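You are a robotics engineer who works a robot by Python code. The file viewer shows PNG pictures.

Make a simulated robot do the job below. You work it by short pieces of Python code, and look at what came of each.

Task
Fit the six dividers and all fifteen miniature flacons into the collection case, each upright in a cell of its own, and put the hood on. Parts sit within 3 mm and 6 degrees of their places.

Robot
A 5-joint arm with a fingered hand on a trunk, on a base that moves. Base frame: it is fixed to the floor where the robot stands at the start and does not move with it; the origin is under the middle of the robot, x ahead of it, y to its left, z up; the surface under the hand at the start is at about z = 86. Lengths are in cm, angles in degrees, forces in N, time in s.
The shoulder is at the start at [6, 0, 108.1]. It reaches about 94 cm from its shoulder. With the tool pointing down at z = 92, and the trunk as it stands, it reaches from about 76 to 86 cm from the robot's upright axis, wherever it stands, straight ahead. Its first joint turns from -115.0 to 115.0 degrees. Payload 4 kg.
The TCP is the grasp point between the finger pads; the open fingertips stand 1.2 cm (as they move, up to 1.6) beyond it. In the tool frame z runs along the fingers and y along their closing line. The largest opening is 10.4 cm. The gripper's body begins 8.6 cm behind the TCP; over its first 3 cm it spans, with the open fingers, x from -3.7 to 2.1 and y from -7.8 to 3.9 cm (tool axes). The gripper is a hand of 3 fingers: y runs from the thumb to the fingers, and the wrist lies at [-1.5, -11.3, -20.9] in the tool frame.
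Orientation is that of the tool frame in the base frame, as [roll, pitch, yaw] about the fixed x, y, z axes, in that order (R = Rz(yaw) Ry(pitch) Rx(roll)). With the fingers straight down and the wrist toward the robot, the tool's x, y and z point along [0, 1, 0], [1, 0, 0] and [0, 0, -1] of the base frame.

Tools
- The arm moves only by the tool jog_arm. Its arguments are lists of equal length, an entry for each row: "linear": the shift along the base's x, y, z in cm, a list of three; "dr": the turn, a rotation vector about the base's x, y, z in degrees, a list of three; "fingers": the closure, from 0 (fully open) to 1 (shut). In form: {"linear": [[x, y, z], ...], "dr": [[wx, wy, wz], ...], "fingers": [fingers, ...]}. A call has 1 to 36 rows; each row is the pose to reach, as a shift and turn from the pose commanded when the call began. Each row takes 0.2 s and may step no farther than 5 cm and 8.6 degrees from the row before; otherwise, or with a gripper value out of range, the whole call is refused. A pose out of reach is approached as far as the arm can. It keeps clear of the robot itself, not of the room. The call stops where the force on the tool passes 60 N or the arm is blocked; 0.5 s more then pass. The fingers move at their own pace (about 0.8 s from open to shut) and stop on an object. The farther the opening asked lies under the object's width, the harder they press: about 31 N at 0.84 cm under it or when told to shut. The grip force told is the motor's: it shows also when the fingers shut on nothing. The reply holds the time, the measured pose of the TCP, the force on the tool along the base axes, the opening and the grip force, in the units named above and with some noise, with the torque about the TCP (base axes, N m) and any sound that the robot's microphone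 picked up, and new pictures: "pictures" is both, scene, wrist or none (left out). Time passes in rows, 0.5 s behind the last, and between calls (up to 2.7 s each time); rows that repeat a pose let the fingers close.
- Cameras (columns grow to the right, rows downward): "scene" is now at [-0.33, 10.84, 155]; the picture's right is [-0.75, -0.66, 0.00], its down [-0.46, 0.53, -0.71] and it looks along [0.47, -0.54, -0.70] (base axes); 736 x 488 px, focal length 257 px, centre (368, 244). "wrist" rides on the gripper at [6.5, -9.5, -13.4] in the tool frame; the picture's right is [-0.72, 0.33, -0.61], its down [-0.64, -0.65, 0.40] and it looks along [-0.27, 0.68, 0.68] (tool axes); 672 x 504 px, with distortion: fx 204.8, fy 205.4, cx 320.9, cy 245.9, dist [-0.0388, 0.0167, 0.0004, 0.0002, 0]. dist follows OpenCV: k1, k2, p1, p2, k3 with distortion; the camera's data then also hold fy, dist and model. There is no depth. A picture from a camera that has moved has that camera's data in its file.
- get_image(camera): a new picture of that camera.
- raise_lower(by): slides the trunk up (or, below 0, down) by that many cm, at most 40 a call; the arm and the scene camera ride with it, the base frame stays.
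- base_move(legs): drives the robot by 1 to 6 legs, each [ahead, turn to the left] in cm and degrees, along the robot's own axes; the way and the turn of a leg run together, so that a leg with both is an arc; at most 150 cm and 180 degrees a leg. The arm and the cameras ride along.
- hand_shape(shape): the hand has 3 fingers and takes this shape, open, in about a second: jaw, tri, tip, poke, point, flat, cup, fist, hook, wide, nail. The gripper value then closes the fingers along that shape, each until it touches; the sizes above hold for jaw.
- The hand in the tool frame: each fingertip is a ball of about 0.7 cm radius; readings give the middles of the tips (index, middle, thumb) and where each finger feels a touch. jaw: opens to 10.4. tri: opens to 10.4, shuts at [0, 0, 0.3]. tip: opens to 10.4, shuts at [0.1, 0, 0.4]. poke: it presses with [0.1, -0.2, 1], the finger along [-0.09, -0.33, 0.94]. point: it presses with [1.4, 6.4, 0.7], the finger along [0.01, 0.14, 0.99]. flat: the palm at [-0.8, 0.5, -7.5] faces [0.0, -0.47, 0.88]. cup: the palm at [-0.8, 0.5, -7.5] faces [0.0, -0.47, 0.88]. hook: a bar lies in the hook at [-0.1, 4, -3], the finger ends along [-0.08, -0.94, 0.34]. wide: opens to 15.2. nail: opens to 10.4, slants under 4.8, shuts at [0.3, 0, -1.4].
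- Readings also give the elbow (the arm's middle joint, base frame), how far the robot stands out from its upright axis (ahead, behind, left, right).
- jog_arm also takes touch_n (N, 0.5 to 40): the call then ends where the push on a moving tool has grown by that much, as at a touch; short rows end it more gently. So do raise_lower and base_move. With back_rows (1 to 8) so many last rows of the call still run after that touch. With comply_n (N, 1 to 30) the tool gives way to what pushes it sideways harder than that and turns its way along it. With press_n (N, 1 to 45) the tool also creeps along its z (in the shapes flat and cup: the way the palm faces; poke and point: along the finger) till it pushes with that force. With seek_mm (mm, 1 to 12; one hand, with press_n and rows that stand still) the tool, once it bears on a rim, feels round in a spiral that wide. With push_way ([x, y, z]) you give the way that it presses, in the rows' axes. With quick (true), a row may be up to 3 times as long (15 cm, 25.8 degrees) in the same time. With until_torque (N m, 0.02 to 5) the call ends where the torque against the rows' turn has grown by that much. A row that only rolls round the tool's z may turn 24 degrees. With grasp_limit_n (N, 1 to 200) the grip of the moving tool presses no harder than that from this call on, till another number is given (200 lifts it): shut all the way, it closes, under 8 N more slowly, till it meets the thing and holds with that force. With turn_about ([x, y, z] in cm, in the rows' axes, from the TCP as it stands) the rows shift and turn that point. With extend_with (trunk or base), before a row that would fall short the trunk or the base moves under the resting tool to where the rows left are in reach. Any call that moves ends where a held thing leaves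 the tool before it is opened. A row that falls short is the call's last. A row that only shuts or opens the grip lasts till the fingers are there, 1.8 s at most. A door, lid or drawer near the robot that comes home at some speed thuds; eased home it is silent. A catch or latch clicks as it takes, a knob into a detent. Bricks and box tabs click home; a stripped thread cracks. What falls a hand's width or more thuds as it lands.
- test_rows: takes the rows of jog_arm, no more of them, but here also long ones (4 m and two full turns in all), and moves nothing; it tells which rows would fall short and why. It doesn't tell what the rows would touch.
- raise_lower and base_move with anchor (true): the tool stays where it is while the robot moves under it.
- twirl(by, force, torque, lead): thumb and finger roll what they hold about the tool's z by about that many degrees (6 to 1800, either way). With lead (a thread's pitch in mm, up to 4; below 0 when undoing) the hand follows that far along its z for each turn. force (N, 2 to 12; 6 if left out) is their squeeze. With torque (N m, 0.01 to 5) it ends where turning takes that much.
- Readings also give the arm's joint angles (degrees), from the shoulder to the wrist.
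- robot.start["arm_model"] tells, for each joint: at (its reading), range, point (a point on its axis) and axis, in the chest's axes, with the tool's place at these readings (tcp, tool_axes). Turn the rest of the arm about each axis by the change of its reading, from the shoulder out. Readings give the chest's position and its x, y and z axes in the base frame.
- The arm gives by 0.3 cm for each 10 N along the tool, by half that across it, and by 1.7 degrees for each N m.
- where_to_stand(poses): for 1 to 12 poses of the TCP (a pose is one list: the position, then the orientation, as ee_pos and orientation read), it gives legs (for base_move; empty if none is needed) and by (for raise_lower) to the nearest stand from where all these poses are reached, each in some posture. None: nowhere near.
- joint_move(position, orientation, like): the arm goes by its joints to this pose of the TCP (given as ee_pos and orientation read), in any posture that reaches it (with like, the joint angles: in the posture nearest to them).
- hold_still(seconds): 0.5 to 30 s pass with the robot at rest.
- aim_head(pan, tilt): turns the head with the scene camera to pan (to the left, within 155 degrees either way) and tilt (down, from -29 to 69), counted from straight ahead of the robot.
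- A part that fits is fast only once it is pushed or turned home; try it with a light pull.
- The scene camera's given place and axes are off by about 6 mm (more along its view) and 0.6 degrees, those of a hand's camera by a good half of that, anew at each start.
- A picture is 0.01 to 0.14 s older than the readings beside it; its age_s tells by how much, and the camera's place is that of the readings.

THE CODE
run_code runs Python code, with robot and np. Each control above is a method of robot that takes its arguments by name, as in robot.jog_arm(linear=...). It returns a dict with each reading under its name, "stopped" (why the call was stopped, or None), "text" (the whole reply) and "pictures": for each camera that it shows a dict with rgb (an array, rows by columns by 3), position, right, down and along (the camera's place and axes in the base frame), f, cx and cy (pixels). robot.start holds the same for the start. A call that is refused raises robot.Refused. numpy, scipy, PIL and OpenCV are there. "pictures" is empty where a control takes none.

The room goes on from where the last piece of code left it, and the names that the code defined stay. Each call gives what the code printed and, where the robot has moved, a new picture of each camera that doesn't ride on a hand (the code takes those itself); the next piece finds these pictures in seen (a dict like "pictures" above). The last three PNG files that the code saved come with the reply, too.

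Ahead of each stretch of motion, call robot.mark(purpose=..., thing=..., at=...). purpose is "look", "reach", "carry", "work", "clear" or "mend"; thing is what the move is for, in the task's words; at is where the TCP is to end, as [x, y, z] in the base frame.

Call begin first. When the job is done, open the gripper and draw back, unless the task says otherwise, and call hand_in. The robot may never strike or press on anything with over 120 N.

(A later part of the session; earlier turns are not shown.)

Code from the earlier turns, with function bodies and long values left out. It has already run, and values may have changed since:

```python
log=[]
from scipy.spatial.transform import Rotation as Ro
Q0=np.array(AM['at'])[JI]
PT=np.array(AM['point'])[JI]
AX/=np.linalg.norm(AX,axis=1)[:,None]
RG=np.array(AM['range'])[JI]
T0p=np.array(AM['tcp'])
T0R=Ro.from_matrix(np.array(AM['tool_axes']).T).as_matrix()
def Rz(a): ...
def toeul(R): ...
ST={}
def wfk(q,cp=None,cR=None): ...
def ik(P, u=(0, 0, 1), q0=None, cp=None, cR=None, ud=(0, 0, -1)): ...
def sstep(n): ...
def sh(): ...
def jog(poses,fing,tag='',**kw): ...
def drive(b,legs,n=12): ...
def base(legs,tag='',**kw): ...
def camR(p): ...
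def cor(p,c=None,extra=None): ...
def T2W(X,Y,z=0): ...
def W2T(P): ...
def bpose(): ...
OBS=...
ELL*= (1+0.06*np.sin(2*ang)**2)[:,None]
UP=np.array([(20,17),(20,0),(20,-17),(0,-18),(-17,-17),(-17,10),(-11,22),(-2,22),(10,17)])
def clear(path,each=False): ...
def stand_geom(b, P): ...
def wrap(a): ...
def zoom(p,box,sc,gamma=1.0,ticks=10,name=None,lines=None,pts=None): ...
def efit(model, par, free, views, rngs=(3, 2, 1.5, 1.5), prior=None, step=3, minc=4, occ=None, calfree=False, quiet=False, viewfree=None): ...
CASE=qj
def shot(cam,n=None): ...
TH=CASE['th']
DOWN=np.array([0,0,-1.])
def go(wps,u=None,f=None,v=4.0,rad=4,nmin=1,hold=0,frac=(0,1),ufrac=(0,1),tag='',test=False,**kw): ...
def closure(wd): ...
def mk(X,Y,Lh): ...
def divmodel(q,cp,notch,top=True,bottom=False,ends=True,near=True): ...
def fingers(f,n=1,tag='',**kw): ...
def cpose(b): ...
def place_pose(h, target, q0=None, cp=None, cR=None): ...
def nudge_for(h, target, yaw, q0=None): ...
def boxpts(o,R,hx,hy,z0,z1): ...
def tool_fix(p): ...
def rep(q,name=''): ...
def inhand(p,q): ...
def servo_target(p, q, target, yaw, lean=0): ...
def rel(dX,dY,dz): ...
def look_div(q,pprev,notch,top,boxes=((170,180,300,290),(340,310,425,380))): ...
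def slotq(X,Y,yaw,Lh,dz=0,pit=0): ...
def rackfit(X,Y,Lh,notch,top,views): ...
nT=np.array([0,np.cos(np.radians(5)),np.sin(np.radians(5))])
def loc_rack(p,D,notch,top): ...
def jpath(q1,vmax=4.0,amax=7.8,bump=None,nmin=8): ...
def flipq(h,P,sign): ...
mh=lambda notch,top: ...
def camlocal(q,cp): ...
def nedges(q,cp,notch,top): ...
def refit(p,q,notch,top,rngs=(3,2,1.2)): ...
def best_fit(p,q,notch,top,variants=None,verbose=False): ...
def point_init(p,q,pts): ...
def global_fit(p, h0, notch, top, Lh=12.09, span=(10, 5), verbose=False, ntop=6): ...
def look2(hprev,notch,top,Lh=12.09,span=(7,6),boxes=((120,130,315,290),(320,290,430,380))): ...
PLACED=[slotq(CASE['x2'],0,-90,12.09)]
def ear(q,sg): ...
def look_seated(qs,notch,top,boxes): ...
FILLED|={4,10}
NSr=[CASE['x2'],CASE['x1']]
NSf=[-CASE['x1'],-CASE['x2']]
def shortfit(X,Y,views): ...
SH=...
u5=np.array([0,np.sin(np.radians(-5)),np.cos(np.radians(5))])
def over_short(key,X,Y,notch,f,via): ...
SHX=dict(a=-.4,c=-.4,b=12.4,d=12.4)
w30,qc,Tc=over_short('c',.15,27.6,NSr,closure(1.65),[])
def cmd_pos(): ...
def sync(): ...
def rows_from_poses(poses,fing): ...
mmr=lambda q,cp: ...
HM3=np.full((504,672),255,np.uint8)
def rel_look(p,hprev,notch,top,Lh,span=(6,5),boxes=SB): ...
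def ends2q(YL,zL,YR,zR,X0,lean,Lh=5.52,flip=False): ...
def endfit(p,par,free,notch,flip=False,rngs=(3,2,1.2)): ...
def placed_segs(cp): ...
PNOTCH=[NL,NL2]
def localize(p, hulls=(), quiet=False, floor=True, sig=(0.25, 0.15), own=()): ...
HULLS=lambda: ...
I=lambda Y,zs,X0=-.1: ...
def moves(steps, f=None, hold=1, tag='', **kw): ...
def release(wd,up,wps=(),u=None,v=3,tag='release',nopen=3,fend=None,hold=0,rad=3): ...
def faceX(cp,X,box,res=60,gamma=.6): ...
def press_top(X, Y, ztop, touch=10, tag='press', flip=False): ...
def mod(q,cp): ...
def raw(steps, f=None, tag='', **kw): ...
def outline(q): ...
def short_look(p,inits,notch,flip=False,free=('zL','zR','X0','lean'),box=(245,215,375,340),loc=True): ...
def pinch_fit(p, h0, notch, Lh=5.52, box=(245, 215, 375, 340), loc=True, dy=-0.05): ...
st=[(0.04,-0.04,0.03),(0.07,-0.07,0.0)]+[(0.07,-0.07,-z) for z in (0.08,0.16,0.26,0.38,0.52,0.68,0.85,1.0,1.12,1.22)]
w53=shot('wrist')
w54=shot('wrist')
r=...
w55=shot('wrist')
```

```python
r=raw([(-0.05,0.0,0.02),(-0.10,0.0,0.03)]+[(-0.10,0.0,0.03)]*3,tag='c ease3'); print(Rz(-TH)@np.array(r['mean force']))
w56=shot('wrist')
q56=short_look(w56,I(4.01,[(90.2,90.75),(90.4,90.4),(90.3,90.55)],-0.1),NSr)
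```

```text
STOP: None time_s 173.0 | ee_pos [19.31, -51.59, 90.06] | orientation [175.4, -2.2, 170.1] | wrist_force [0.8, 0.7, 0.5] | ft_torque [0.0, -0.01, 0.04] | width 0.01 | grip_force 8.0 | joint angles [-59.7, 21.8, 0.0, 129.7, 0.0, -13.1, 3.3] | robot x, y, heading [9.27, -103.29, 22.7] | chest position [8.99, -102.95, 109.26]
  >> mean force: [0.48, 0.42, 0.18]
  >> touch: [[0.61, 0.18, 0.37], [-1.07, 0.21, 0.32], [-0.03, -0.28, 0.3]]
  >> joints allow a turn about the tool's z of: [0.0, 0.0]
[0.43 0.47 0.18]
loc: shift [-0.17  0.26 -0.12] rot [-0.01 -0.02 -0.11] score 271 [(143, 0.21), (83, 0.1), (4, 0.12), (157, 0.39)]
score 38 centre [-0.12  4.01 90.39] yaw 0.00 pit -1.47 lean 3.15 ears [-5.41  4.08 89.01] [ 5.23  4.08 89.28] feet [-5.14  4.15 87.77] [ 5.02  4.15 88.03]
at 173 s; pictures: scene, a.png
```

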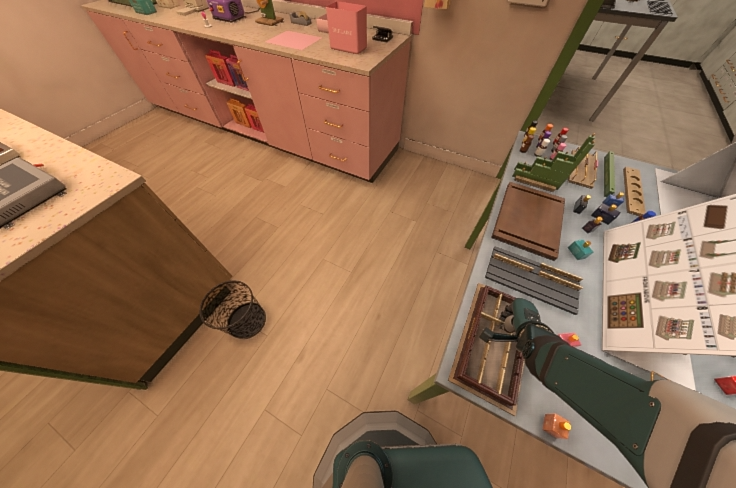

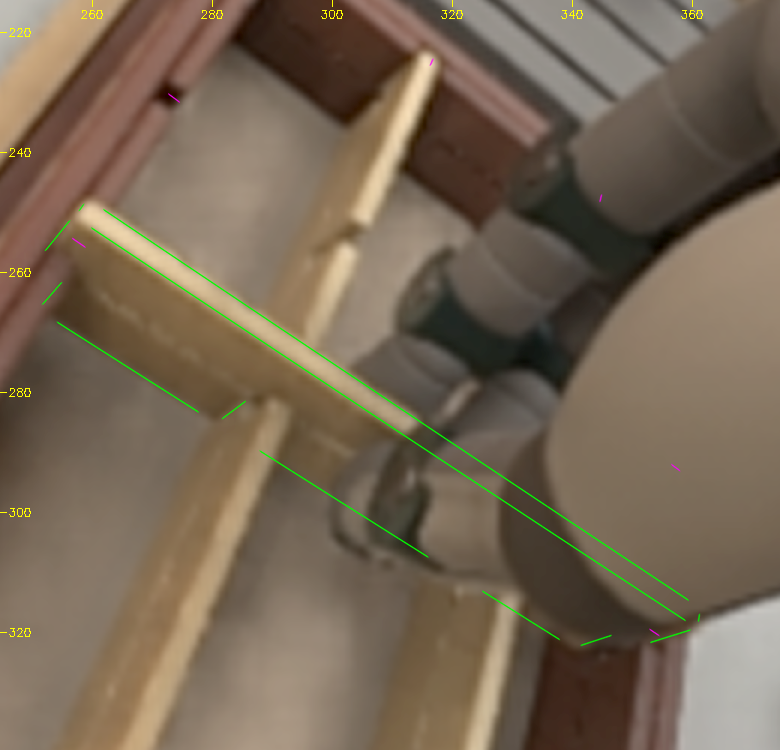

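```python
r=raw([(0.01,0.01,-z) for z in (0.08,0.18,0.3,0.44,0.58,0.72,0.84,0.94,1.02)],tag='c down2',touch_n=3.0)
w57=shot('wrist')
q57=short_look(w57,I(4.01,[(89.6,89.6),(89.8,90.2),(90.0,90.6),(90.2,90.2)],-0.05),NSr)
```

```text
STOP: None time_s 175.0 | ee_pos [19.23, -51.45, 89.05] | orientation [175.4, -2.2, 170.1] | wrist_force [1.5, 0.0, 0.4] | ft_torque [0.02, 0.04, 0.0] | width 0.11 | grip_force 8.0 | joint angles [-59.7, 23.4, 0.0, 129.6, 0.0, -14.6, 3.3] | robot x, y, heading [9.27, -103.29, 22.7] | chest position [8.99, -102.95, 109.26]
  >> touch: [[0.47, 0.09, 0.41], [-1.06, 0.21, 0.29], [0.0, -0.29, 0.23]]
  >> joints allow a turn about the tool's z of: [0.0, 0.0]
loc: shift [-0.2   0.12 -0.04] rot [-0.03 -0.1  -0.16] score 279 [(142, 0.16), (82, 0.08), (4, 0.17), (145, 0.37)]
score 31 centre [-0.1   4.01 89.61] yaw 0.00 pit -0.13 lean 0.63 ears [-5.42  4.02 88.35] [ 5.22  4.02 88.37] feet [-5.17  4.04 87.1 ] [ 4.99  4.04 87.12]
at 175 s; pictures: scene, a.png
```

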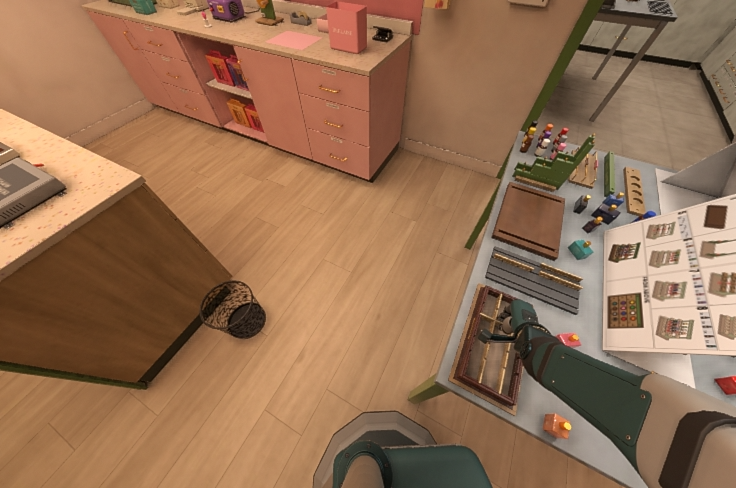

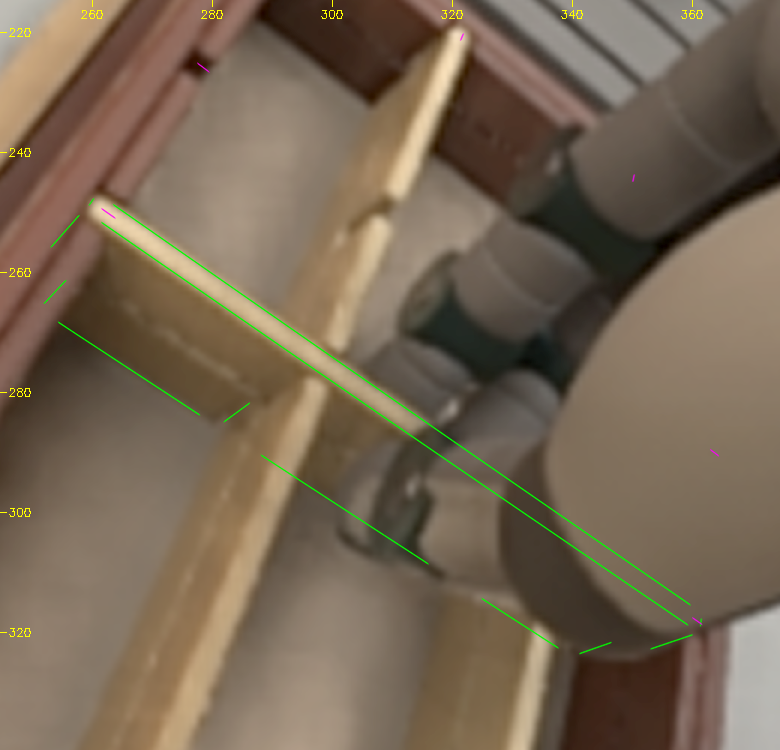

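```python
print(OBS,ELL,UP,RG,nT,u5,SHX,SH)
print(AX,PT,T0p,T0R,Q0)
print(W2T(sh()),W2T([*bpose()[:2],0]),bpose(),clear(np.array([bpose()]),True))
```

```text
[('legR', 12.5, -65, 2.9), ('legL', 25.5, 39, 2.9), ('legRR', 126, -79, 3), ('basket', -93, -66, 14), ('foot', -2, -198, 30), ('cab', -75, 90, 20)] [[ 28.6    0.  ]
 [ 28.36   5.7 ]
 [ 27.54  11.43]
 [ 25.88  17.03]
 [ 23.18  22.17]
 [ 19.45  26.43]
 [ 14.94  29.5 ]
 [ 10.02  31.39]
 [  5.    32.33]
 [  0.    32.6 ]
 [ -5.    32.33]
 [-10.02  31.39]
 [-14.94  29.5 ]
 [-19.45  26.43]
 [-23.18  22.17]
 [-25.88  17.03]
 [-27.54  11.43]
 [-28.36   5.7 ]
 [-28.6    0.  ]
 [-28.36  -5.7 ]
 [-27.54 -11.43]
 [-25.88 -17.03]
 [-23.18 -22.17]
 [-19.45 -26.43]
 [-14.94 -29.5 ]
 [-10.02 -31.39]
 [ -5.   -32.33]
 [ -0.   -32.6 ]
 [  5.   -32.33]
 [ 10.02 -31.39]
 [ 14.94 -29.5 ]
 [ 19.45 -26.43]
 [ 23.18 -22.17]
 [ 25.88 -17.03]
 [ 27.54 -11.43]
 [ 28.36  -5.7 ]] [[ 20  17]
 [ 20   0]
 [ 20 -17]
 [  0 -18]
 [-17 -17]
 [-17  10]
 [-11  22]
 [ -2  22]
 [ 10  17]] [[-112.  112.]
 [ -18.  155.]
 [   2.  147.]
 [-115.  115.]
 [-172.  172.]] [0.   1.   0.09] [ 0.   -0.09  1.  ] {'a': -0.4, 'c': -0.4, 'b': 12.4, 'd': 12.4} {'a': {'x': np.float64(21.080662461263096), 'y': np.float64(-31.01129657397276), 'z': 89.16, 'yaw': np.float64(-6.810113544849174), 'pit': 0, 'lean': 0, 'Lh': np.float64(5.490475344494001), 't': 0.34}, 'b': {'x': np.float64(33.35612011019474), 'y': np.float64(-32.44396721886922), 'z': 89.16, 'yaw': np.float64(-6.810113544849174), 'pit': 0, 'lean': 0, 'Lh': np.float64(5.119939009666128), 't': 0.34}, 'c': {'x': np.float64(21.44302725752934), 'y': np.float64(-28.04413075691491), 'z': 89.16, 'yaw': np.float64(-6.810113544849174), 'pit': 0, 'lean': 0, 'Lh': np.float64(5.494980627091491), 't': 0.34}, 'd': {'x': np.float64(34.03674273664202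), 'y': np.float64(-29.866997532953008), 'z': 89.16, 'yaw': np.float64(-6.810113544849174), 'pit': 0, 'lean': 0, 'Lh': np.float64(5.194521111903499), 't': 0.34}}
[[ 0.    0.   -1.  ]
 [ 0.56  0.83  0.  ]
 [ 0.56  0.83  0.  ]
 [ 0.56  0.83  0.  ]
 [ 0.5  -0.34 -0.8 ]] [[  6.     0.    -9.99]
 [  6.     0.     0.01]
 [ 18.73  -8.7   30.47]
 [ 48.09 -28.76  33.11]
 [ 51.57 -31.13  27.52]] [ 58.31 -33.91  12.18] [[ 0.56  0.83  0.  ]
 [ 0.83 -0.56  0.  ]
 [ 0.   -0.   -1.  ]] [34.34 20.56 71.22 51.22  0.03]
[  1.32 -45.37 109.26] [ -3.89 -48.35   0.  ] [   8.99 -102.95   22.9 ] {'legR': 2.1, 'legL': 107.0, 'legRR': 87.5, 'basket': 62.5, 'foot': 32.6, 'cab': 157.8, 'tier': 25.8, 'table': 8.2}
at 175 s; pictures: none, as the robot has not moved
```

```python
def bT(X,Y,h): P=T2W(X,Y); return np.array([P[0],P[1],h+TH])
def Tb(b): P=W2T([b[0],b[1],0]); return np.array([P[0],P[1],b[2]-TH])
def pick_h(b,X,Y,flip):
    cp,cR=cpose(b); G=T2W(X+.15,Y,88.8); a=stand_geom(b,G)[2]
    q,e=ik(G,nT,[-a,55,70,15,0],cp,cR,ud=Rz(TH)@[0,1,0]); P,R=wfk(q,cp,cR)
    o=T2W(X,Y,89.1); Rd=Rz(TH+(180 if flip else 0))
    return q,e,(R.T@(o-P),R.T@Rd)
for key,X,Y,Yp in (('a',-.4,24.53,-2.35),('d',12.4,27.52,-6.32)):
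  for bx in ((-20,-16,4,8) if key=='a' else (-8,-4,-1,16,20)):
    b=bT(bx,-48.5,10); q,e,h=pick_h(b,X,Y,True); tilt=toeul(h[1])
    out=[]
    for sg in (1,-1):
        def f(x,full=False):
            bb=bT(x,-48.5,10); cp,cR=cpose(bb); a=stand_geom(bb,T2W(0,Yp))[2]
            r_=place_pose(h,T2W(0,Yp,89.58),[-a,40,70,95,sg*160],cp,cR)
            return r_ if full else wrap(r_[3]-TH)
        x=0
        for i in range(4): e0=f(x); x-=e0/((f(x+.5)-e0)/.5)
        r_=f(x,True)
        if r_[4]<.05: out.append((round(x,1),r_[2].round(0)))
    print(key,bx,'q',q.round(0),'e %.2f'%e,'inhand',tilt.round(1),out)
```

```text
a -20 q [-69.  53.  74.  10. -15.] e 0.00 inhand [-174.9   10.3    0.9] [(np.float64(-15.6), array([-69.,  51.,  76.,  96., 165.]))]
a -16 q [-72.  52.  75.  10. -11.] e 0.00 inhand [-175.     7.6    0.7] [(np.float64(-13.5), array([-72.,  51.,  77.,  95., 169.]))]
a 4 q [-86.  52.  76.  10.   9.] e 0.00 inhand [-175.    -5.8   -0.5] [(np.float64(-3.0), array([ -86.,   50.,   78.,   94., -171.]))]
a 8 q [-89.  53.  75.  10.  13.] e 0.00 inhand [-174.9   -8.5   -0.8] [(np.float64(-0.9), array([ -89.,   51.,   77.,   95., -167.]))]
d -8 q [-69.  58.  63.  16. -15.] e 0.00 inhand [-174.9   10.5    0.9] [(np.float64(-14.9), array([-69.,  45.,  87.,  90., 165.]))]
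d -4 q [-71.  57.  65.  15. -12.] e 0.00 inhand [-175.     7.8    0.7] [(np.float64(-13.1), array([-71.,  45.,  89.,  89., 168.]))]
d -1 q [-73.  57.  66.  15.  -9.] e 0.00 inhand [-175.     5.9    0.5] [(np.float64(-11.7), array([-73.,  44.,  89.,  89., 171.]))]
d 16 q [-86.  57.  66.  15.   8.] e 0.00 inhand [-175.    -5.1   -0.4] []
d 20 q [-88.  58.  65.  15.  11.] e 0.00 inhand [-175.    -7.7   -0.7] [(np.float64(-2.1), array([ -88.,   45.,   89.,   89., -169.]))]
at 175 s; pictures: none, as the robot has not moved
```

```python
for t,r in log:
    if t in ('over c',) or t.startswith('grip') or t.startswith('down') or t.startswith('pick') or t.startswith('shut'): print(t,r.get('time_s'),r.get('ee_pos'),r.get('width'),r.get('fingertips'))
print([t for t,r in log])
print(Tc, W2T([qc['x'],qc['y'],qc['z']]))
```

```text
down d1 35.4 [26.36, -37.56, 89.25] 1.62 [[0.59, 1.48, 0.41], [-1.11, 1.55, 0.4], [-0.02, -1.6, 0.28]]
grip d1 36.8 [26.39, -37.68, 88.96] 0.25 [[0.53, 0.62, 0.29], [-1.0, 0.67, 0.45], [0.02, -0.77, 0.18]]
down d2 65.2 [27.51, -34.92, 88.53] 1.08 [[0.6, 1.18, 0.4], [-1.03, 1.22, 0.33], [0.09, -1.31, 0.29]]
grip d2 66.2 [27.65, -34.94, 88.48] 0.24 [[0.78, 0.61, 0.31], [-1.14, 0.6, 0.29], [0.16, -0.67, 0.29]]
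over c 114.6 [22.43, -28.03, 91.1] 1.22 [[0.6, 1.38, 0.39], [-1.12, 1.49, 0.45], [-0.04, -1.63, 0.28]]
down c 116.0 [21.79, -28.1, 88.79] 1.22 [[0.6, 1.38, 0.39], [-1.12, 1.49, 0.45], [-0.04, -1.63, 0.28]]
grip c 117.1 [21.79, -28.12, 88.81] 0.05 [[0.59, 0.65, 0.37], [-1.11, 0.81, 0.38], [0.08, -0.68, 0.3]]
grip c2 148.1 [19.27, -51.47, 89.97] 0.07 [[0.54, 0.7, 0.5], [-1.09, 0.7, 0.41], [-0.02, -0.83, 0.35]]
['head1', 'head2', 'swing', 'to front', 'head', 'lower', 'to right side', 'over d1', '', 'down d1', 'grip d1', 'lift d1', 'to front d1', 'nudge', 'above slots', 'feet in', 'ears in', 'home d1', 'release', 'to rack d2', 'over d2', 'down d2', 'grip d2', 'lift d2', 'flip d2', 'to front d2', '', '', '', 'above slots d2', 'ear above', 'ear in, swing', 'second ear', 'home d2', 'release', 'unflip', 'to rack c', 'over c', 'down c', 'grip c', 'above y2', 'feet in c', 'feet in c2', 'home c', 'home c2', 'lift c', 'level+home c', 'release', 'over end', 'press end', 'drag end', 'slant press', 'regrasp c', 'grip c2', 'level on rim', 'case back', 'rock', 'lift c clear', 'level on rim 2', 'c feet in', 'c ears in', 'c down', 'c ease', 'c ease2', 'c ease3', 'c down2']
[-0.6  27.36 89.1 ] [-0.6  27.36 89.1 ]
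at 175 s; pictures: none, as the robot has not moved
```

```python
def reach_short(key,X,Y,notch,wd,via=(),up=3.2,rel_first=True,fend=None):
    G=T2W(X+.15,Y,88.8); a=stand_geom(bpose(),G)[2]
    q,e=ik(G,nT,[-a,55,70,15,0],ud=Rz(TH)@[0,1,0]); u=wfk(q)[1].T@DOWN; print(q,e)
    wps=list(via)+[T2W(X+.15,Y-1.5,93.8),G+[0,0,2.3]]
    if rel_first: r=release(wd,up,wps,u,v=4,tag='over '+key,hold=2,fend=fend)
    else: r=go(wps,u,closure(wd),hold=2,ufrac=(0,.85),frac=(0,.3),tag='over '+key)
    print(r['fingertips'])
    p=shot('wrist')
    D=dict(mk(X,Y,5.5),z=89.1); mm=lambda q,cp:divmodel(q,cp,notch,False)
    qq=efit(mm,D,['x','y'],[p],rngs=(3,2,1.2),step=2); T=W2T([qq['x'],qq['y'],qq['z']]); print('divider',T,'tcp',W2T(ST['p']))
    c=cor(p); zoom(c,(200,190,400,370),4.5,.8,20,'a.png',lines=mm(qq,c)); return p,qq,T
robot.mark(purpose='reach',thing='short divider',at=T2W(12.55,27.52,91.1).round(1).tolist())
PLACED.append(slotq(-0.05,CASE['y2'],0,5.52)); PNOTCH.append(NSr); FILLED|={1,7}
w58,qd,Td=reach_short('d',12.4,27.52,NSf,1.7,up=4.5)
```

```text
[-50.99  53.75  71.93  11.62 -12.57] 0.00012433216742934329
STOP: None time_s 178.2 | ee_pos [34.4, -29.65, 91.06] | orientation [174.9, 8.5, 173.3] | wrist_force [0.6, 0.2, -0.2] | ft_torque [0.02, -0.02, -0.01] | width 1.76 | grip_force 0.0 | joint angles [-51.0, 51.5, 0.0, 72.1, 0.0, 13.6, -12.6] | robot x, y, heading [9.27, -103.29, 22.7] | chest position [8.98, -102.95, 109.26]
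  >> mean force: [-0.18, 0.32, -0.25]
  >> joints allow a turn about the tool's z of: [0.0, 0.0]
[[0.65, 1.46, 0.37], [-1.14, 1.47, 0.31], [0.01, -1.64, 0.34]]
x=34.14(0.05) y=-29.60(0.02)
  n,med [(56, 0.04)]
divider [12.39 27.47 89.1 ] tcp [12.65 27.45 91.06]
at 178 s; pictures: scene, a.png
```

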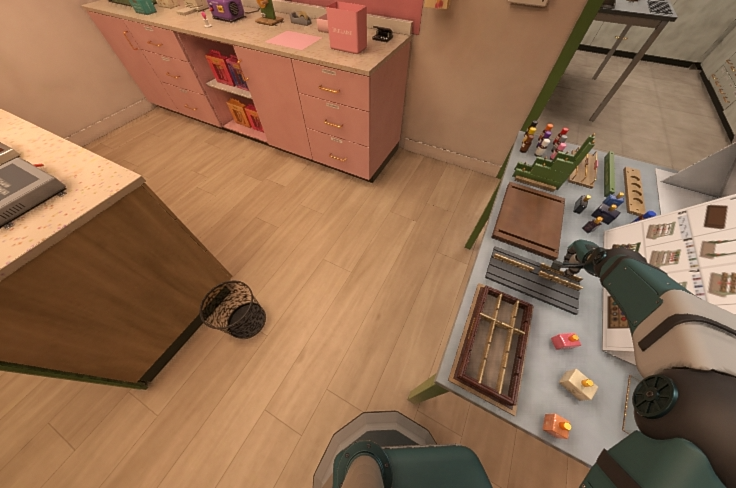

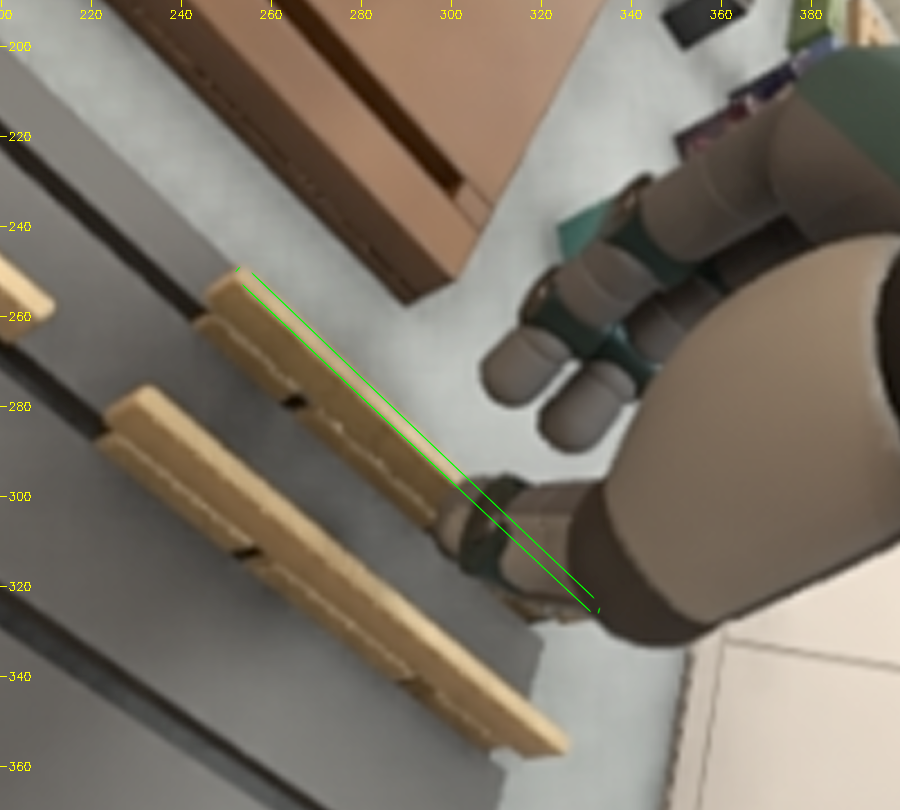

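```python
G=T2W(11.88,Td[1]+0.03,88.77)
robot.mark(purpose='reach',thing='short divider',at=G.round(1).tolist())
q,e=ik(G,nT,ST['q'],ud=Rz(TH)@[0,1,0]); u=wfk(q)[1].T@DOWN; print(q,e)
r=go([G+[0,0,1.3],G],u,closure(1.25),v=1.0,rad=.6,frac=(0,.5),tag='down d',touch_n=4)
print(r['fingertips'])
if not r['stopped']:
    r=fingers(1.0,2,'grip d',grasp_limit_n=8); print(r['fingertips'])
w59=shot('wrist'); w59['mask']=HM3
D=dict(mk(12.39,27.47,5.52),z=89.1); mm=lambda q,cp:divmodel(q,cp,NSf,False)
qd2=efit(mm,D,['x','y'],[w59],rngs=(3,2,1.2),step=2); print(W2T([qd2['x'],qd2['y'],qd2['z']]),W2T(ST['p']))
zoom(cor(w59),(200,190,400,370),4.5,.8,20,'a.png',lines=mm(qd2,cor(w59)));
```

```text
[-51.46  53.61  72.25  11.51 -11.93] 0.00012427022726164573
STOP: None time_s 179.7 | ee_pos [33.7, -29.7, 88.69] | orientation [175.2, 8.2, 173.4] | wrist_force [-0.3, -0.2, 0.0] | ft_torque [-0.02, -0.03, -0.01] | width 1.17 | grip_force 0.1 | joint angles [-51.5, 53.4, 0.0, 72.5, 0.0, 11.6, -12.0] | robot x, y, heading [9.27, -103.29, 22.7] | chest position [8.98, -102.95, 109.26]
  >> joints allow a turn about the tool's z of: [0.0, 0.0]
   err [ 0.06 -0.19 -0.08] [-0.21 -0.13  0.18]
[[0.62, 1.33, 0.37], [-1.19, 1.3, 0.39], [0.04, -1.29, 0.33]]
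STOP: None time_s 181.2 | ee_pos [33.69, -29.51, 88.68] | orientation [175.2, 8.2, 173.4] | wrist_force [-0.2, 0.2, 0.8] | ft_torque [-0.03, 0.02, 0.01] | width 0.01 | grip_force 7.8 | joint angles [-51.5, 53.5, 0.0, 72.4, 0.0, 11.7, -12.0] | robot x, y, heading [9.27, -103.29, 22.7] | chest position [8.98, -102.95, 109.26]
  >> mean force: [0.03, 0.43, 0.01]
  >> touch: [[0.59, 0.19, 0.46], [-1.11, 0.26, 0.27], [-0.01, -0.16, 0.29]]
  >> joints allow a turn about the tool's z of: [0.0, 0.0]
[[0.58, 0.65, 0.46], [-1.1, 0.67, 0.44], [0.01, -0.72, 0.26]]
x=34.22(0.05) y=-29.67(0.02)
  n,med [(44, 0.13)]
[12.47 27.41 89.1 ] [11.93 27.5  88.68]
at 181 s; pictures: scene, a.png
```

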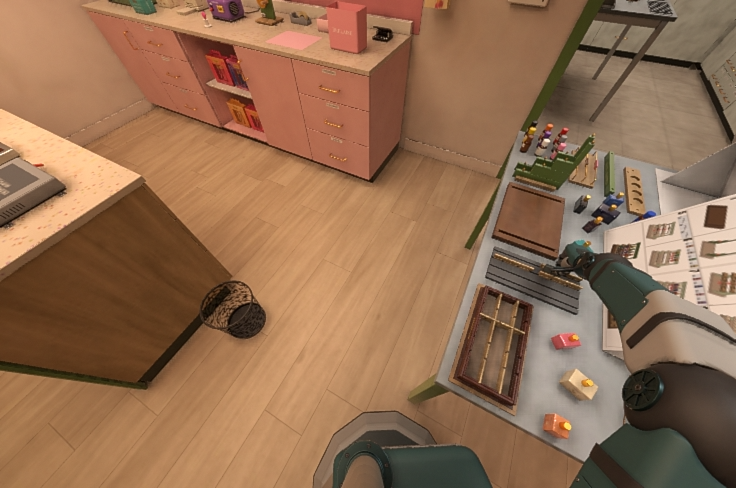

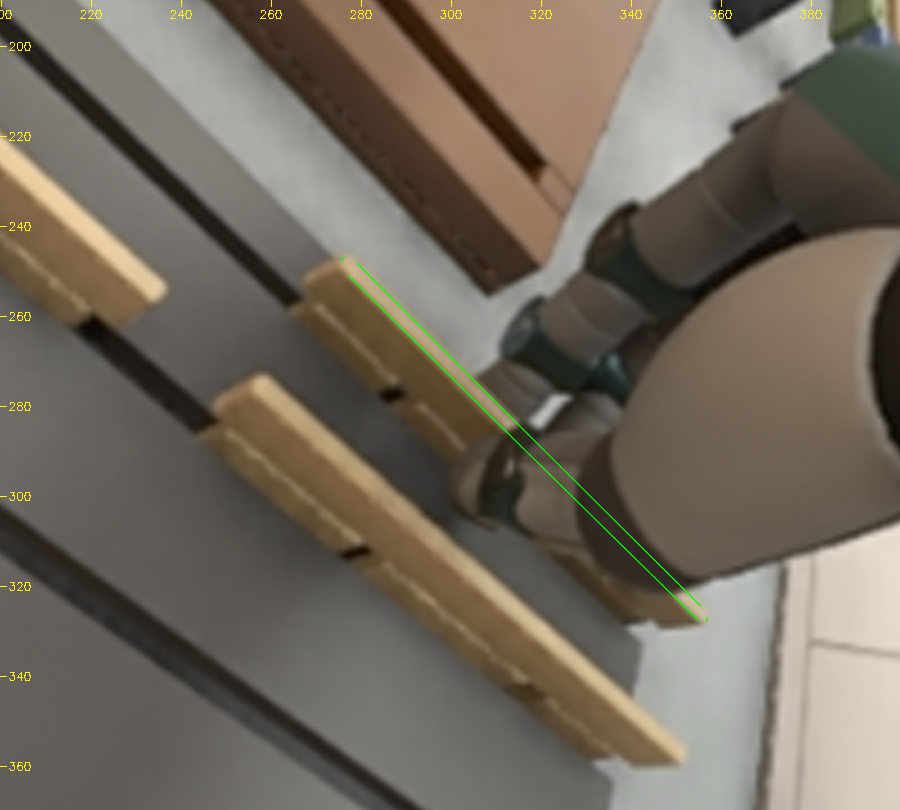

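```python
tp,tR=ST['p'],ST['R']
o=T2W(12.47,27.47,89.1); Rd=Rz(TH+180); hd=(tR.T@(o-tp),tR.T@Rd); print(hd[0],toeul(hd[1]))
tgt=T2W(-0.05,CASE['y3'],92.4)
qf0=[-51,45,88,90,168]
d=nudge_for(hd,tgt,TH,qf0); print('nudge',d)
bb=drive(bpose(),[[d,0]],1)[-1]; P,R,qpl,yw,e=place_pose(hd,tgt,qf0,*cpose(bb)); print(Tb(bb),W2T(P),qpl,yw-TH,e)
P,R,qup,yw,e=place_pose(hd,tgt+[0,0,5.5],qpl,*cpose(bb)); print(qup,e, W2T(wfk(qup)[0]))
CAMT=np.array([6.5,-9.5,-13.4]); WR=np.array([-1.5,-11.3,-20.9])
def show_path(Q,h=None,Lh=5.52):
    for q in Q[::2]:
        P,R=wfk(q); s='tcp %s cam %s wrist %s'%(P.round(0),(P+R@CAMT).round(0),(P+R@WR).round(0))
        if h is not None:
            o=P+R@h[0]; Rr=R@h[1]; s+=' lowest %.1f'%boxpts(o,Rr,Lh,.17,-2.5,0)[:,2].min()
        print(q.round(0),s)
q1,e=ik(tp+[0,0,5],tR.T@DOWN); t=sstep(24); show_path(q1+t[:,None]*(qup-q1),hd)
```

```text
[-0.6  -0.01 -0.34] [-175.12    8.15    0.9 ]
nudge -10.415154346812724
[-12.95 -53.51  29.71] [ 0.49 -2.38 91.98] [-51.44  53.3   66.98 102.16 167.8 ] 0.000161891608391862 1.0519624212985825e-11
[-51.44  49.15  65.26 108.05 167.8 ] 1.5021906828096727e-11 [ 9.54  2.77 97.47]
[-51.  49.  71.  17. -11.] tcp [ 34. -30.  94.] cam [ 24. -39. 105.] wrist [ 31. -42. 114.] lowest 91.5
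[-51.  49.  71.  21.  -4.] tcp [ 33. -31.  93.] cam [ 24. -39. 106.] wrist [ 31. -42. 114.] lowest 90.4
[-51.  49.  71.  28.  11.] tcp [ 31. -32.  92.] cam [ 23. -38. 107.] wrist [ 31. -42. 114.] lowest 88.9
[-51.  49.  70.  38.  30.] tcp [ 30. -34.  92.] cam [ 24. -36. 108.] wrist [ 31. -42. 114.] lowest 88.1
[-51.  49.  69.  48.  49.] tcp [ 29. -37.  92.] cam [ 25. -34. 109.] wrist [ 31. -42. 115.] lowest 88.2
[-51.  49.  69.  58.  68.] tcp [ 28. -39.  92.] cam [ 27. -34. 109.] wrist [ 31. -42. 115.] lowest 89.1
[-51.  49.  68.  67.  87.] tcp [ 27. -41.  92.] cam [ 30. -34. 108.] wrist [ 31. -42. 116.] lowest 90.3
[-51.  49.  67.  77. 107.] tcp [ 27. -44.  93.] cam [ 32. -35. 107.] wrist [ 31. -41. 116.] lowest 90.3
[-51.  49.  67.  87. 126.] tcp [ 28. -47.  93.] cam [ 35. -37. 107.] wrist [ 31. -41. 116.] lowest 90.7
[-51.  49.  66.  96. 145.] tcp [ 28. -50.  95.] cam [ 36. -40. 107.] wrist [ 31. -41. 117.] lowest 92.0
[-51.  49.  66. 104. 160.] tcp [ 28. -52.  96.] cam [ 37. -43. 108.] wrist [ 31. -41. 117.] lowest 94.0
[-51.  49.  65. 108. 167.] tcp [ 28. -54.  97.] cam [ 38. -44. 109.] wrist [ 31. -41. 117.] lowest 95.2
at 181 s; pictures: none, as the robot has not moved
```

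```python
robot.mark(purpose='carry',thing='short divider',at=T2W(.5,-2.35,92).round(1).tolist())
r=go([ST['p']+[0,0,5.5]],v=1.6,tag='lift d',touch_n=None) if False else go([ST['p']+[0,0,5.5]],v=1.6,tag='lift d')
po,Q=jpath(qup,bump=[0,-6.5,0,0,0]); show_path(Q,hd)
w60=shot('wrist'); w60['mask']=HM3
q60,h60=global_fit(w60,hd,NSr,False,5.52,span=(3,3))
zoom(cor(w60),(240,210,400,360),5,.8,20,'a.png',lines=mh(NSr,False)(q60,cor(w60)));
```

```text
STOP: None time_s 182.6 | ee_pos [33.61, -29.48, 93.97] | orientation [175.2, 8.2, 173.4] | wrist_force [-1.2, 0.7, -0.3] | ft_torque [-0.02, 0.0, -0.01] | width 0.01 | grip_force 8.1 | joint angles [-51.5, 49.1, 0.0, 71.2, 0.0, 17.2, -12.0] | robot x, y, heading [9.27, -103.29, 22.7] | chest position [8.98, -102.95, 109.26]
  >> touch: [[0.66, 0.22, 0.47], [-1.28, 0.18, 0.36], [-0.03, -0.19, 0.33]]
  >> joints allow a turn about the tool's z of: [0.0, 0.0]
   err [-0.08  0.03 -0.21] [-0.    0.    0.01]
rows 34 step 1.33 7.8
[-51.  49.  71.  17. -12.] tcp [ 34. -29.  94.] cam [ 24. -39. 106.] wrist [ 31. -42. 114.] lowest 92.0
[-51.  49.  71.  19.  -8.] tcp [ 33. -30.  94.] cam [ 24. -39. 106.] wrist [ 31. -42. 115.] lowest 92.0
[-51.  48.  71.  23.  -1.] tcp [ 33. -30.  95.] cam [ 24. -38. 108.] wrist [ 31. -42. 116.] lowest 92.0
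[-51.  47.  70.  28.  10.] tcp [ 32. -31.  96.] cam [ 23. -37. 110.] wrist [ 31. -42. 117.] lowest 92.3
[-51.  45.  70.  35.  24.] tcp [ 31. -33.  97.] cam [ 24. -36. 113.] wrist [ 31. -42. 119.] lowest 92.9
[-51.  44.  70.  42.  37.] tcp [ 30. -34.  98.] cam [ 24. -35. 115.] wrist [ 31. -43. 120.] lowest 93.8
[-51.  43.  69.  49.  51.] tcp [ 29. -35.  99.] cam [ 25. -35. 116.] wrist [ 31. -43. 121.] lowest 94.7
[-51.  43.  69.  56.  64.] tcp [ 28. -37.  99.] cam [ 27. -34. 116.] wrist [ 31. -43. 122.] lowest 95.6
[-51.  43.  68.  63.  78.] tcp [ 28. -38.  99.] cam [ 28. -34. 116.] wrist [ 31. -43. 123.] lowest 96.3
[-51.  43.  68.  69.  91.] tcp [ 28. -40.  99.] cam [ 30. -34. 116.] wrist [ 31. -43. 123.] lowest 96.9
[-51.  43.  67.  76. 105.] tcp [ 28. -42.  99.] cam [ 32. -35. 114.] wrist [ 31. -42. 122.] lowest 97.0
[-51.  44.  67.  83. 119.] tcp [ 28. -44.  98.] cam [ 34. -36. 113.] wrist [ 31. -42. 122.] lowest 95.9
[-51.  45.  66.  90. 132.] tcp [ 28. -47.  98.] cam [ 35. -38. 111.] wrist [ 31. -42. 121.] lowest 95.0
[-51.  47.  66.  97. 146.] tcp [ 28. -49.  97.] cam [ 36. -40. 110.] wrist [ 31. -42. 120.] lowest 94.5
[-51.  48.  66. 102. 156.] tcp [ 28. -51.  97.] cam [ 37. -42. 109.] wrist [ 31. -41. 119.] lowest 94.7
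[-51.  49.  65. 106. 164.] tcp [ 28. -53.  97.] cam [ 38. -43. 109.] wrist [ 31. -41. 118.] lowest 95.1
[-51.  49.  65. 108. 167.] tcp [ 28. -54.  97.] cam [ 38. -44. 109.] wrist [ 31. -41. 117.] lowest 95.4
in hand [-0.7  -0.27 -0.58] [-176.99    8.64   -0.96] score 41
at 183 s; pictures: scene, a.png
```

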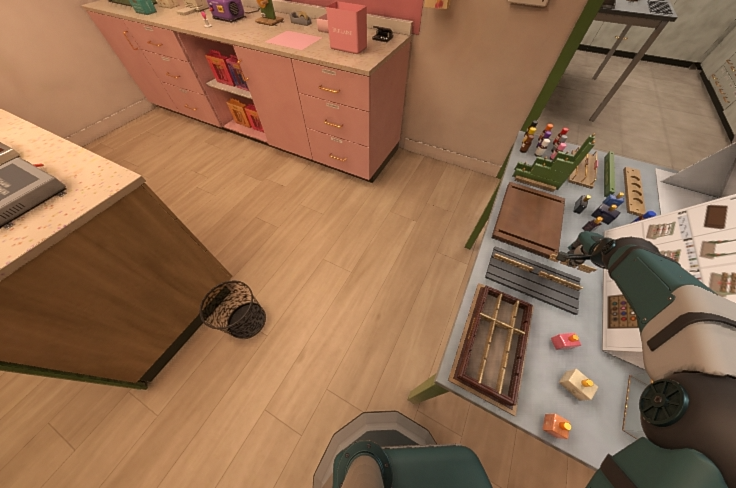

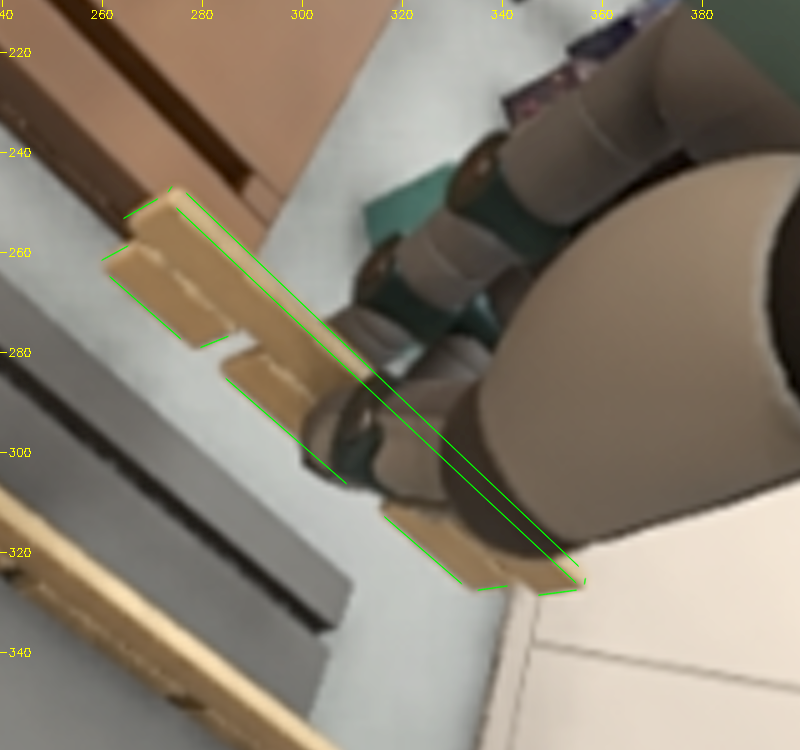

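```python
po,Q=jpath(qup,bump=[0,-7,0,0,0])
r=jog(po,1.0,'flip d')
w61=shot('wrist'); w61['mask']=HM3
q61,h61=pinch_fit(w61,hd,NSr,box=(240,210,400,360),loc=False) if 'extra' in w61 else (None,None)
w61['extra']=np.zeros(6)
q61,h61=pinch_fit(w61,hd,NSr,box=(240,210,400,360),loc=False)
print('nudge',nudge_for(h61,tgt,TH,ST['q']),nudge_for(hd,tgt,TH,ST['q']))
```

```text
rows 35 step 1.3 7.61
STOP: None time_s 190.1 | ee_pos [28.32, -53.67, 97.3] | orientation [174.9, 8.1, -6.5] | wrist_force [-0.2, 0.4, 0.0] | ft_torque [0.0, 0.01, 0.0] | width 0.01 | grip_force 7.9 | joint angles [-51.7, 49.5, 0.0, 64.7, 0.0, 108.5, 168.1] | robot x, y, heading [9.27, -103.29, 22.7] | chest position [8.98, -102.93, 109.26]
  >> touch: [[0.59, 0.09, 0.4], [-1.11, 0.25, 0.34], [0.13, -0.31, 0.38]]
  >> joints allow a turn about the tool's z of: [0.0, 0.0]
score 53 centre [ 8.97  2.93 97.79] yaw 3.21 pit 0.76 lean -1.32 ears [ 3.64  2.61 96.61] [14.26  3.2  96.47] feet [ 3.87  2.59 95.36] [14.01  3.16 95.22]
score 52 centre [ 8.97  2.93 97.79] yaw 3.18 pit 0.87 lean -1.31 ears [ 3.64  2.61 96.62] [14.26  3.2  96.46] feet [ 3.86  2.59 95.37] [14.    3.16 95.22]
score 45 centre [ 8.94  2.92 97.69] yaw 3.29 pit -0.89 lean -1.03 ears [ 3.65  2.59 96.36] [14.27  3.2  96.52] feet [ 3.91  2.59 95.11] [14.06  3.17 95.27]
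in hand [-0.55 -0.02 -0.42] [-176.6     7.56   -2.26]
nudge -13.23588186747298 -10.408248422238847
at 190 s; pictures: scene, a.png
```

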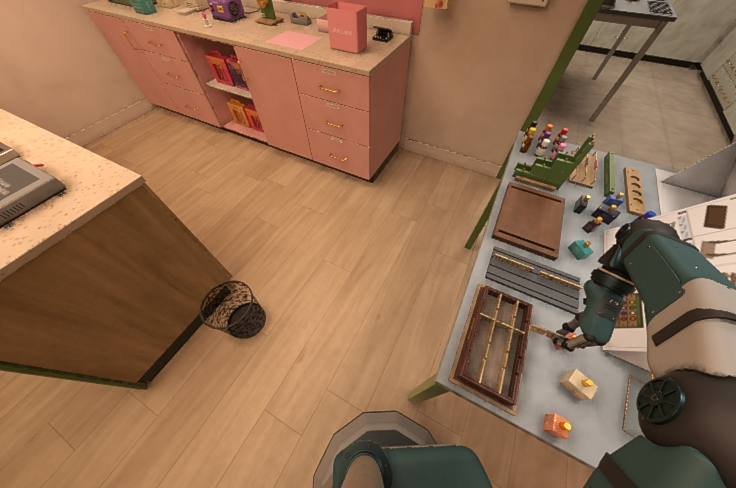

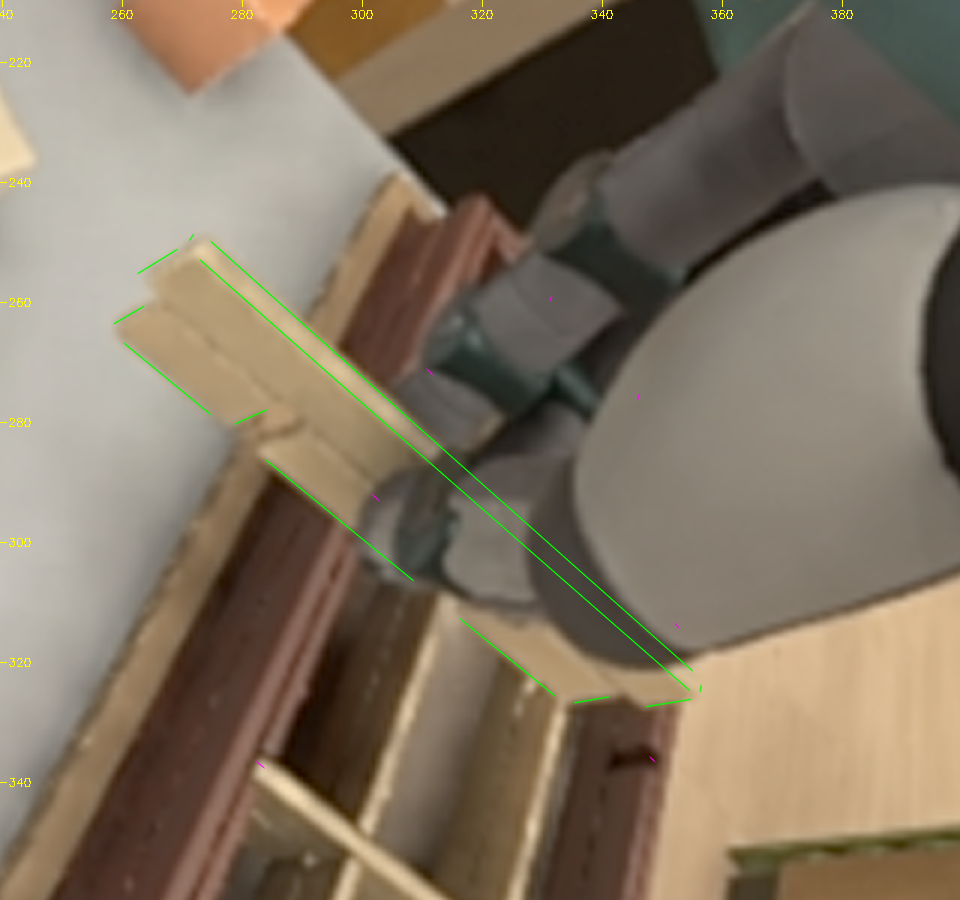

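```python
r=base([[-12.8,0]],'back for d')
w62=shot('wrist'); w62['mask']=HM3
q62,h62=pinch_fit(w62,h61,NSr,box=(240,210,400,360),loc=True)
print(Tb(bpose()),'nudge',nudge_for(h62,tgt,TH,ST['q']))
```

```text
STOP: None time_s 191.6 | ee_pos [16.5, -58.61, 97.51] | orientation [175.1, 8.0, -6.7] | wrist_force [-1.6, 0.2, 0.3] | ft_torque [0.01, -0.01, 0.03] | width 0.01 | grip_force 8.4 | joint angles [-51.6, 49.5, 0.0, 64.7, 0.0, 108.5, 168.2] | robot x, y, heading [-2.27, -108.01, 23.0] | chest position [-2.58, -107.94, 109.24]
  >> touch: [[0.59, 0.13, 0.43], [-1.04, 0.25, 0.29], [0.12, -0.32, 0.38]]
loc: shift [ 0.09 -0.06  0.08] rot [-0.03  0.05 -0.07] score 454 [(179, 0.11), (113, 0.07), (5, 0.09), (244, 0.2)]
score 27 centre [-2.16 -3.45 97.97] yaw 2.71 pit -3.01 lean 0.33 ears [-7.4  -3.69 96.44] [ 3.21 -3.19 97.  ] feet [-7.1  -3.67 95.21] [ 3.04 -3.19 95.74]
score 23 centre [-2.15 -3.44 97.92] yaw 2.60 pit -1.87 lean -0.08 ears [-7.42 -3.68 96.5 ] [ 3.2  -3.2  96.84] feet [-7.14 -3.67 95.26] [ 3.   -3.21 95.59]
score 23 centre [-2.1  -3.4  98.19] yaw 2.70 pit 1.98 lean -2.40 ears [-7.45 -3.71 97.12] [ 3.17 -3.21 96.76] feet [-7.25 -3.75 95.87] [ 2.89 -3.27 95.52]
in hand [-0.58 -0.   -0.29] [-175.03   11.25   -1.75]
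[-14.79 -54.67  29.82] nudge -4.442351946592509
at 192 s; pictures: scene, a.png
```

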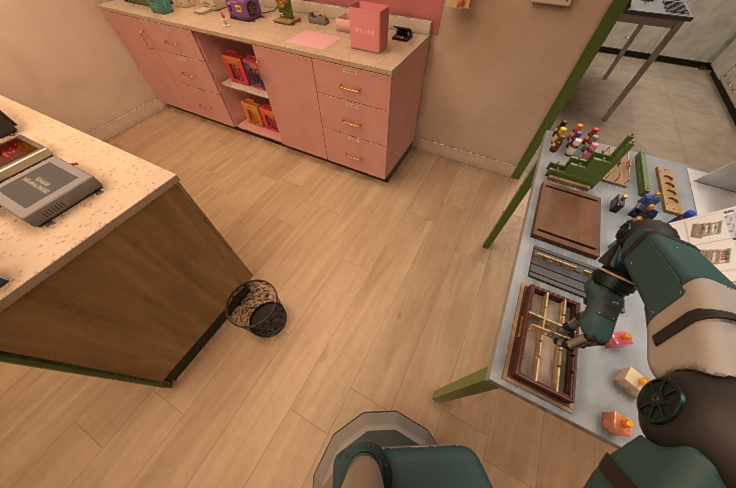

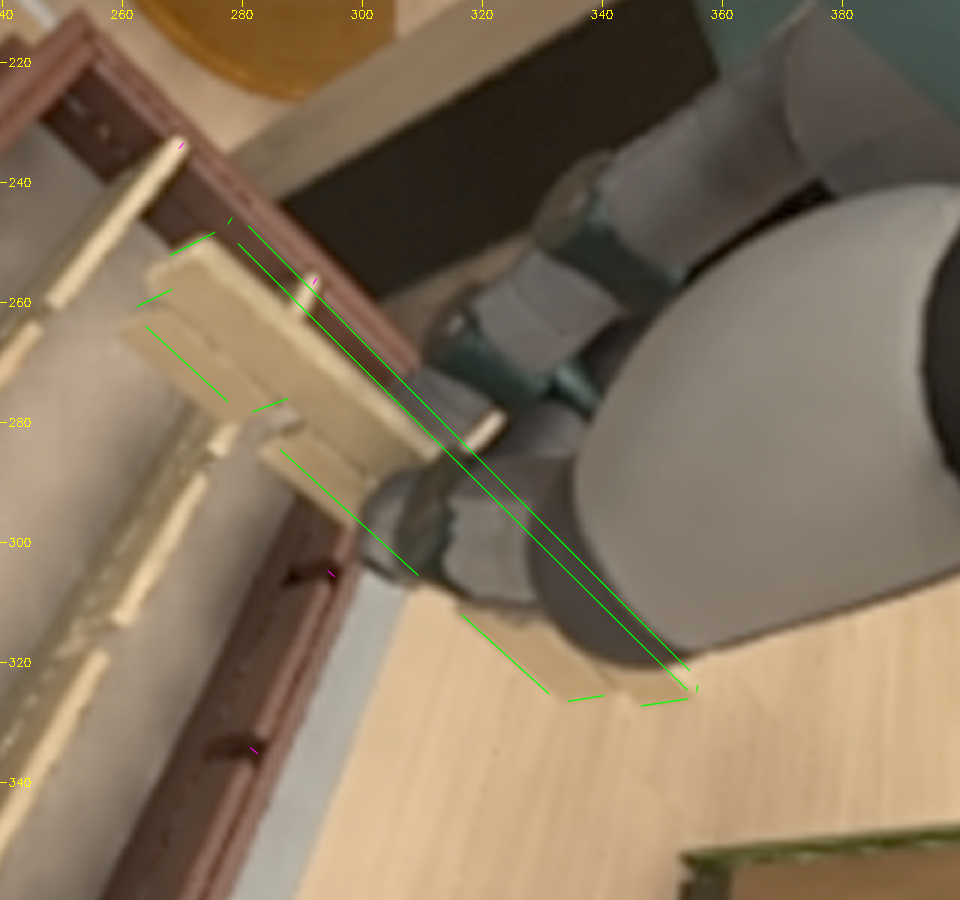

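```python
ps=[robot.get_image(camera='wrist')['pictures']['wrist'] for i in range(8)]
print(np.std([p['position'] for p in ps],0),np.std([p['along'] for p in ps],0), ps[0]['position'])
rr=robot.get_image(camera='wrist'); print([k for k in rr.keys()])
L=[]
for nm in ['w49','w50','w51','w52','w53','w54','w55','w56','w57','w58','w59','w60','w61','w62']:
    p=globals()[nm]; a=p['tR'].T@(np.array(p['position'])-p['tp']); Rr=p['tR'].T@camR(p); L.append((a,Rr)); print(nm,a,np.degrees(Ro.from_matrix(Rr).as_rotvec()))
```

```text
[0. 0. 0.] [0. 0. 0.] [ 25.89 -48.94 108.82]
['stopped', 'text', 'taken', 'pictures']
w49 [  6.41  -9.54 -13.42] [-38.81  47.95 134.38]
w50 [  6.51  -9.48 -13.38] [-38.83  47.75 134.41]
w51 [  6.47  -9.55 -13.44] [-38.75  47.96 134.44]
w52 [  6.47  -9.55 -13.44] [-38.75  47.96 134.44]
w53 [  6.45  -9.38 -13.26] [-38.92  48.06 134.43]
w54 [  6.44  -9.36 -13.27] [-38.85  48.01 134.46]
w55 [  6.58  -9.56 -13.36] [-38.85  47.96 134.43]
w56 [  6.59  -9.5  -13.44] [-38.81  47.81 134.39]
w57 [  6.5   -9.43 -13.44] [-38.8   47.86 134.32]
w58 [  6.58  -9.51 -13.33] [-38.93  47.83 134.41]
w59 [  6.56  -9.56 -13.47] [-38.7   47.96 134.57]
w60 [  6.34  -9.58 -13.5 ] [-38.85  47.8  134.61]
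w61 [  6.46  -9.44 -13.51] [-38.84  47.91 134.42]
w62 [  6.54  -9.61 -13.21] [-38.75  48.13 134.38]
at 192 s; pictures: none, as the robot has not moved
```

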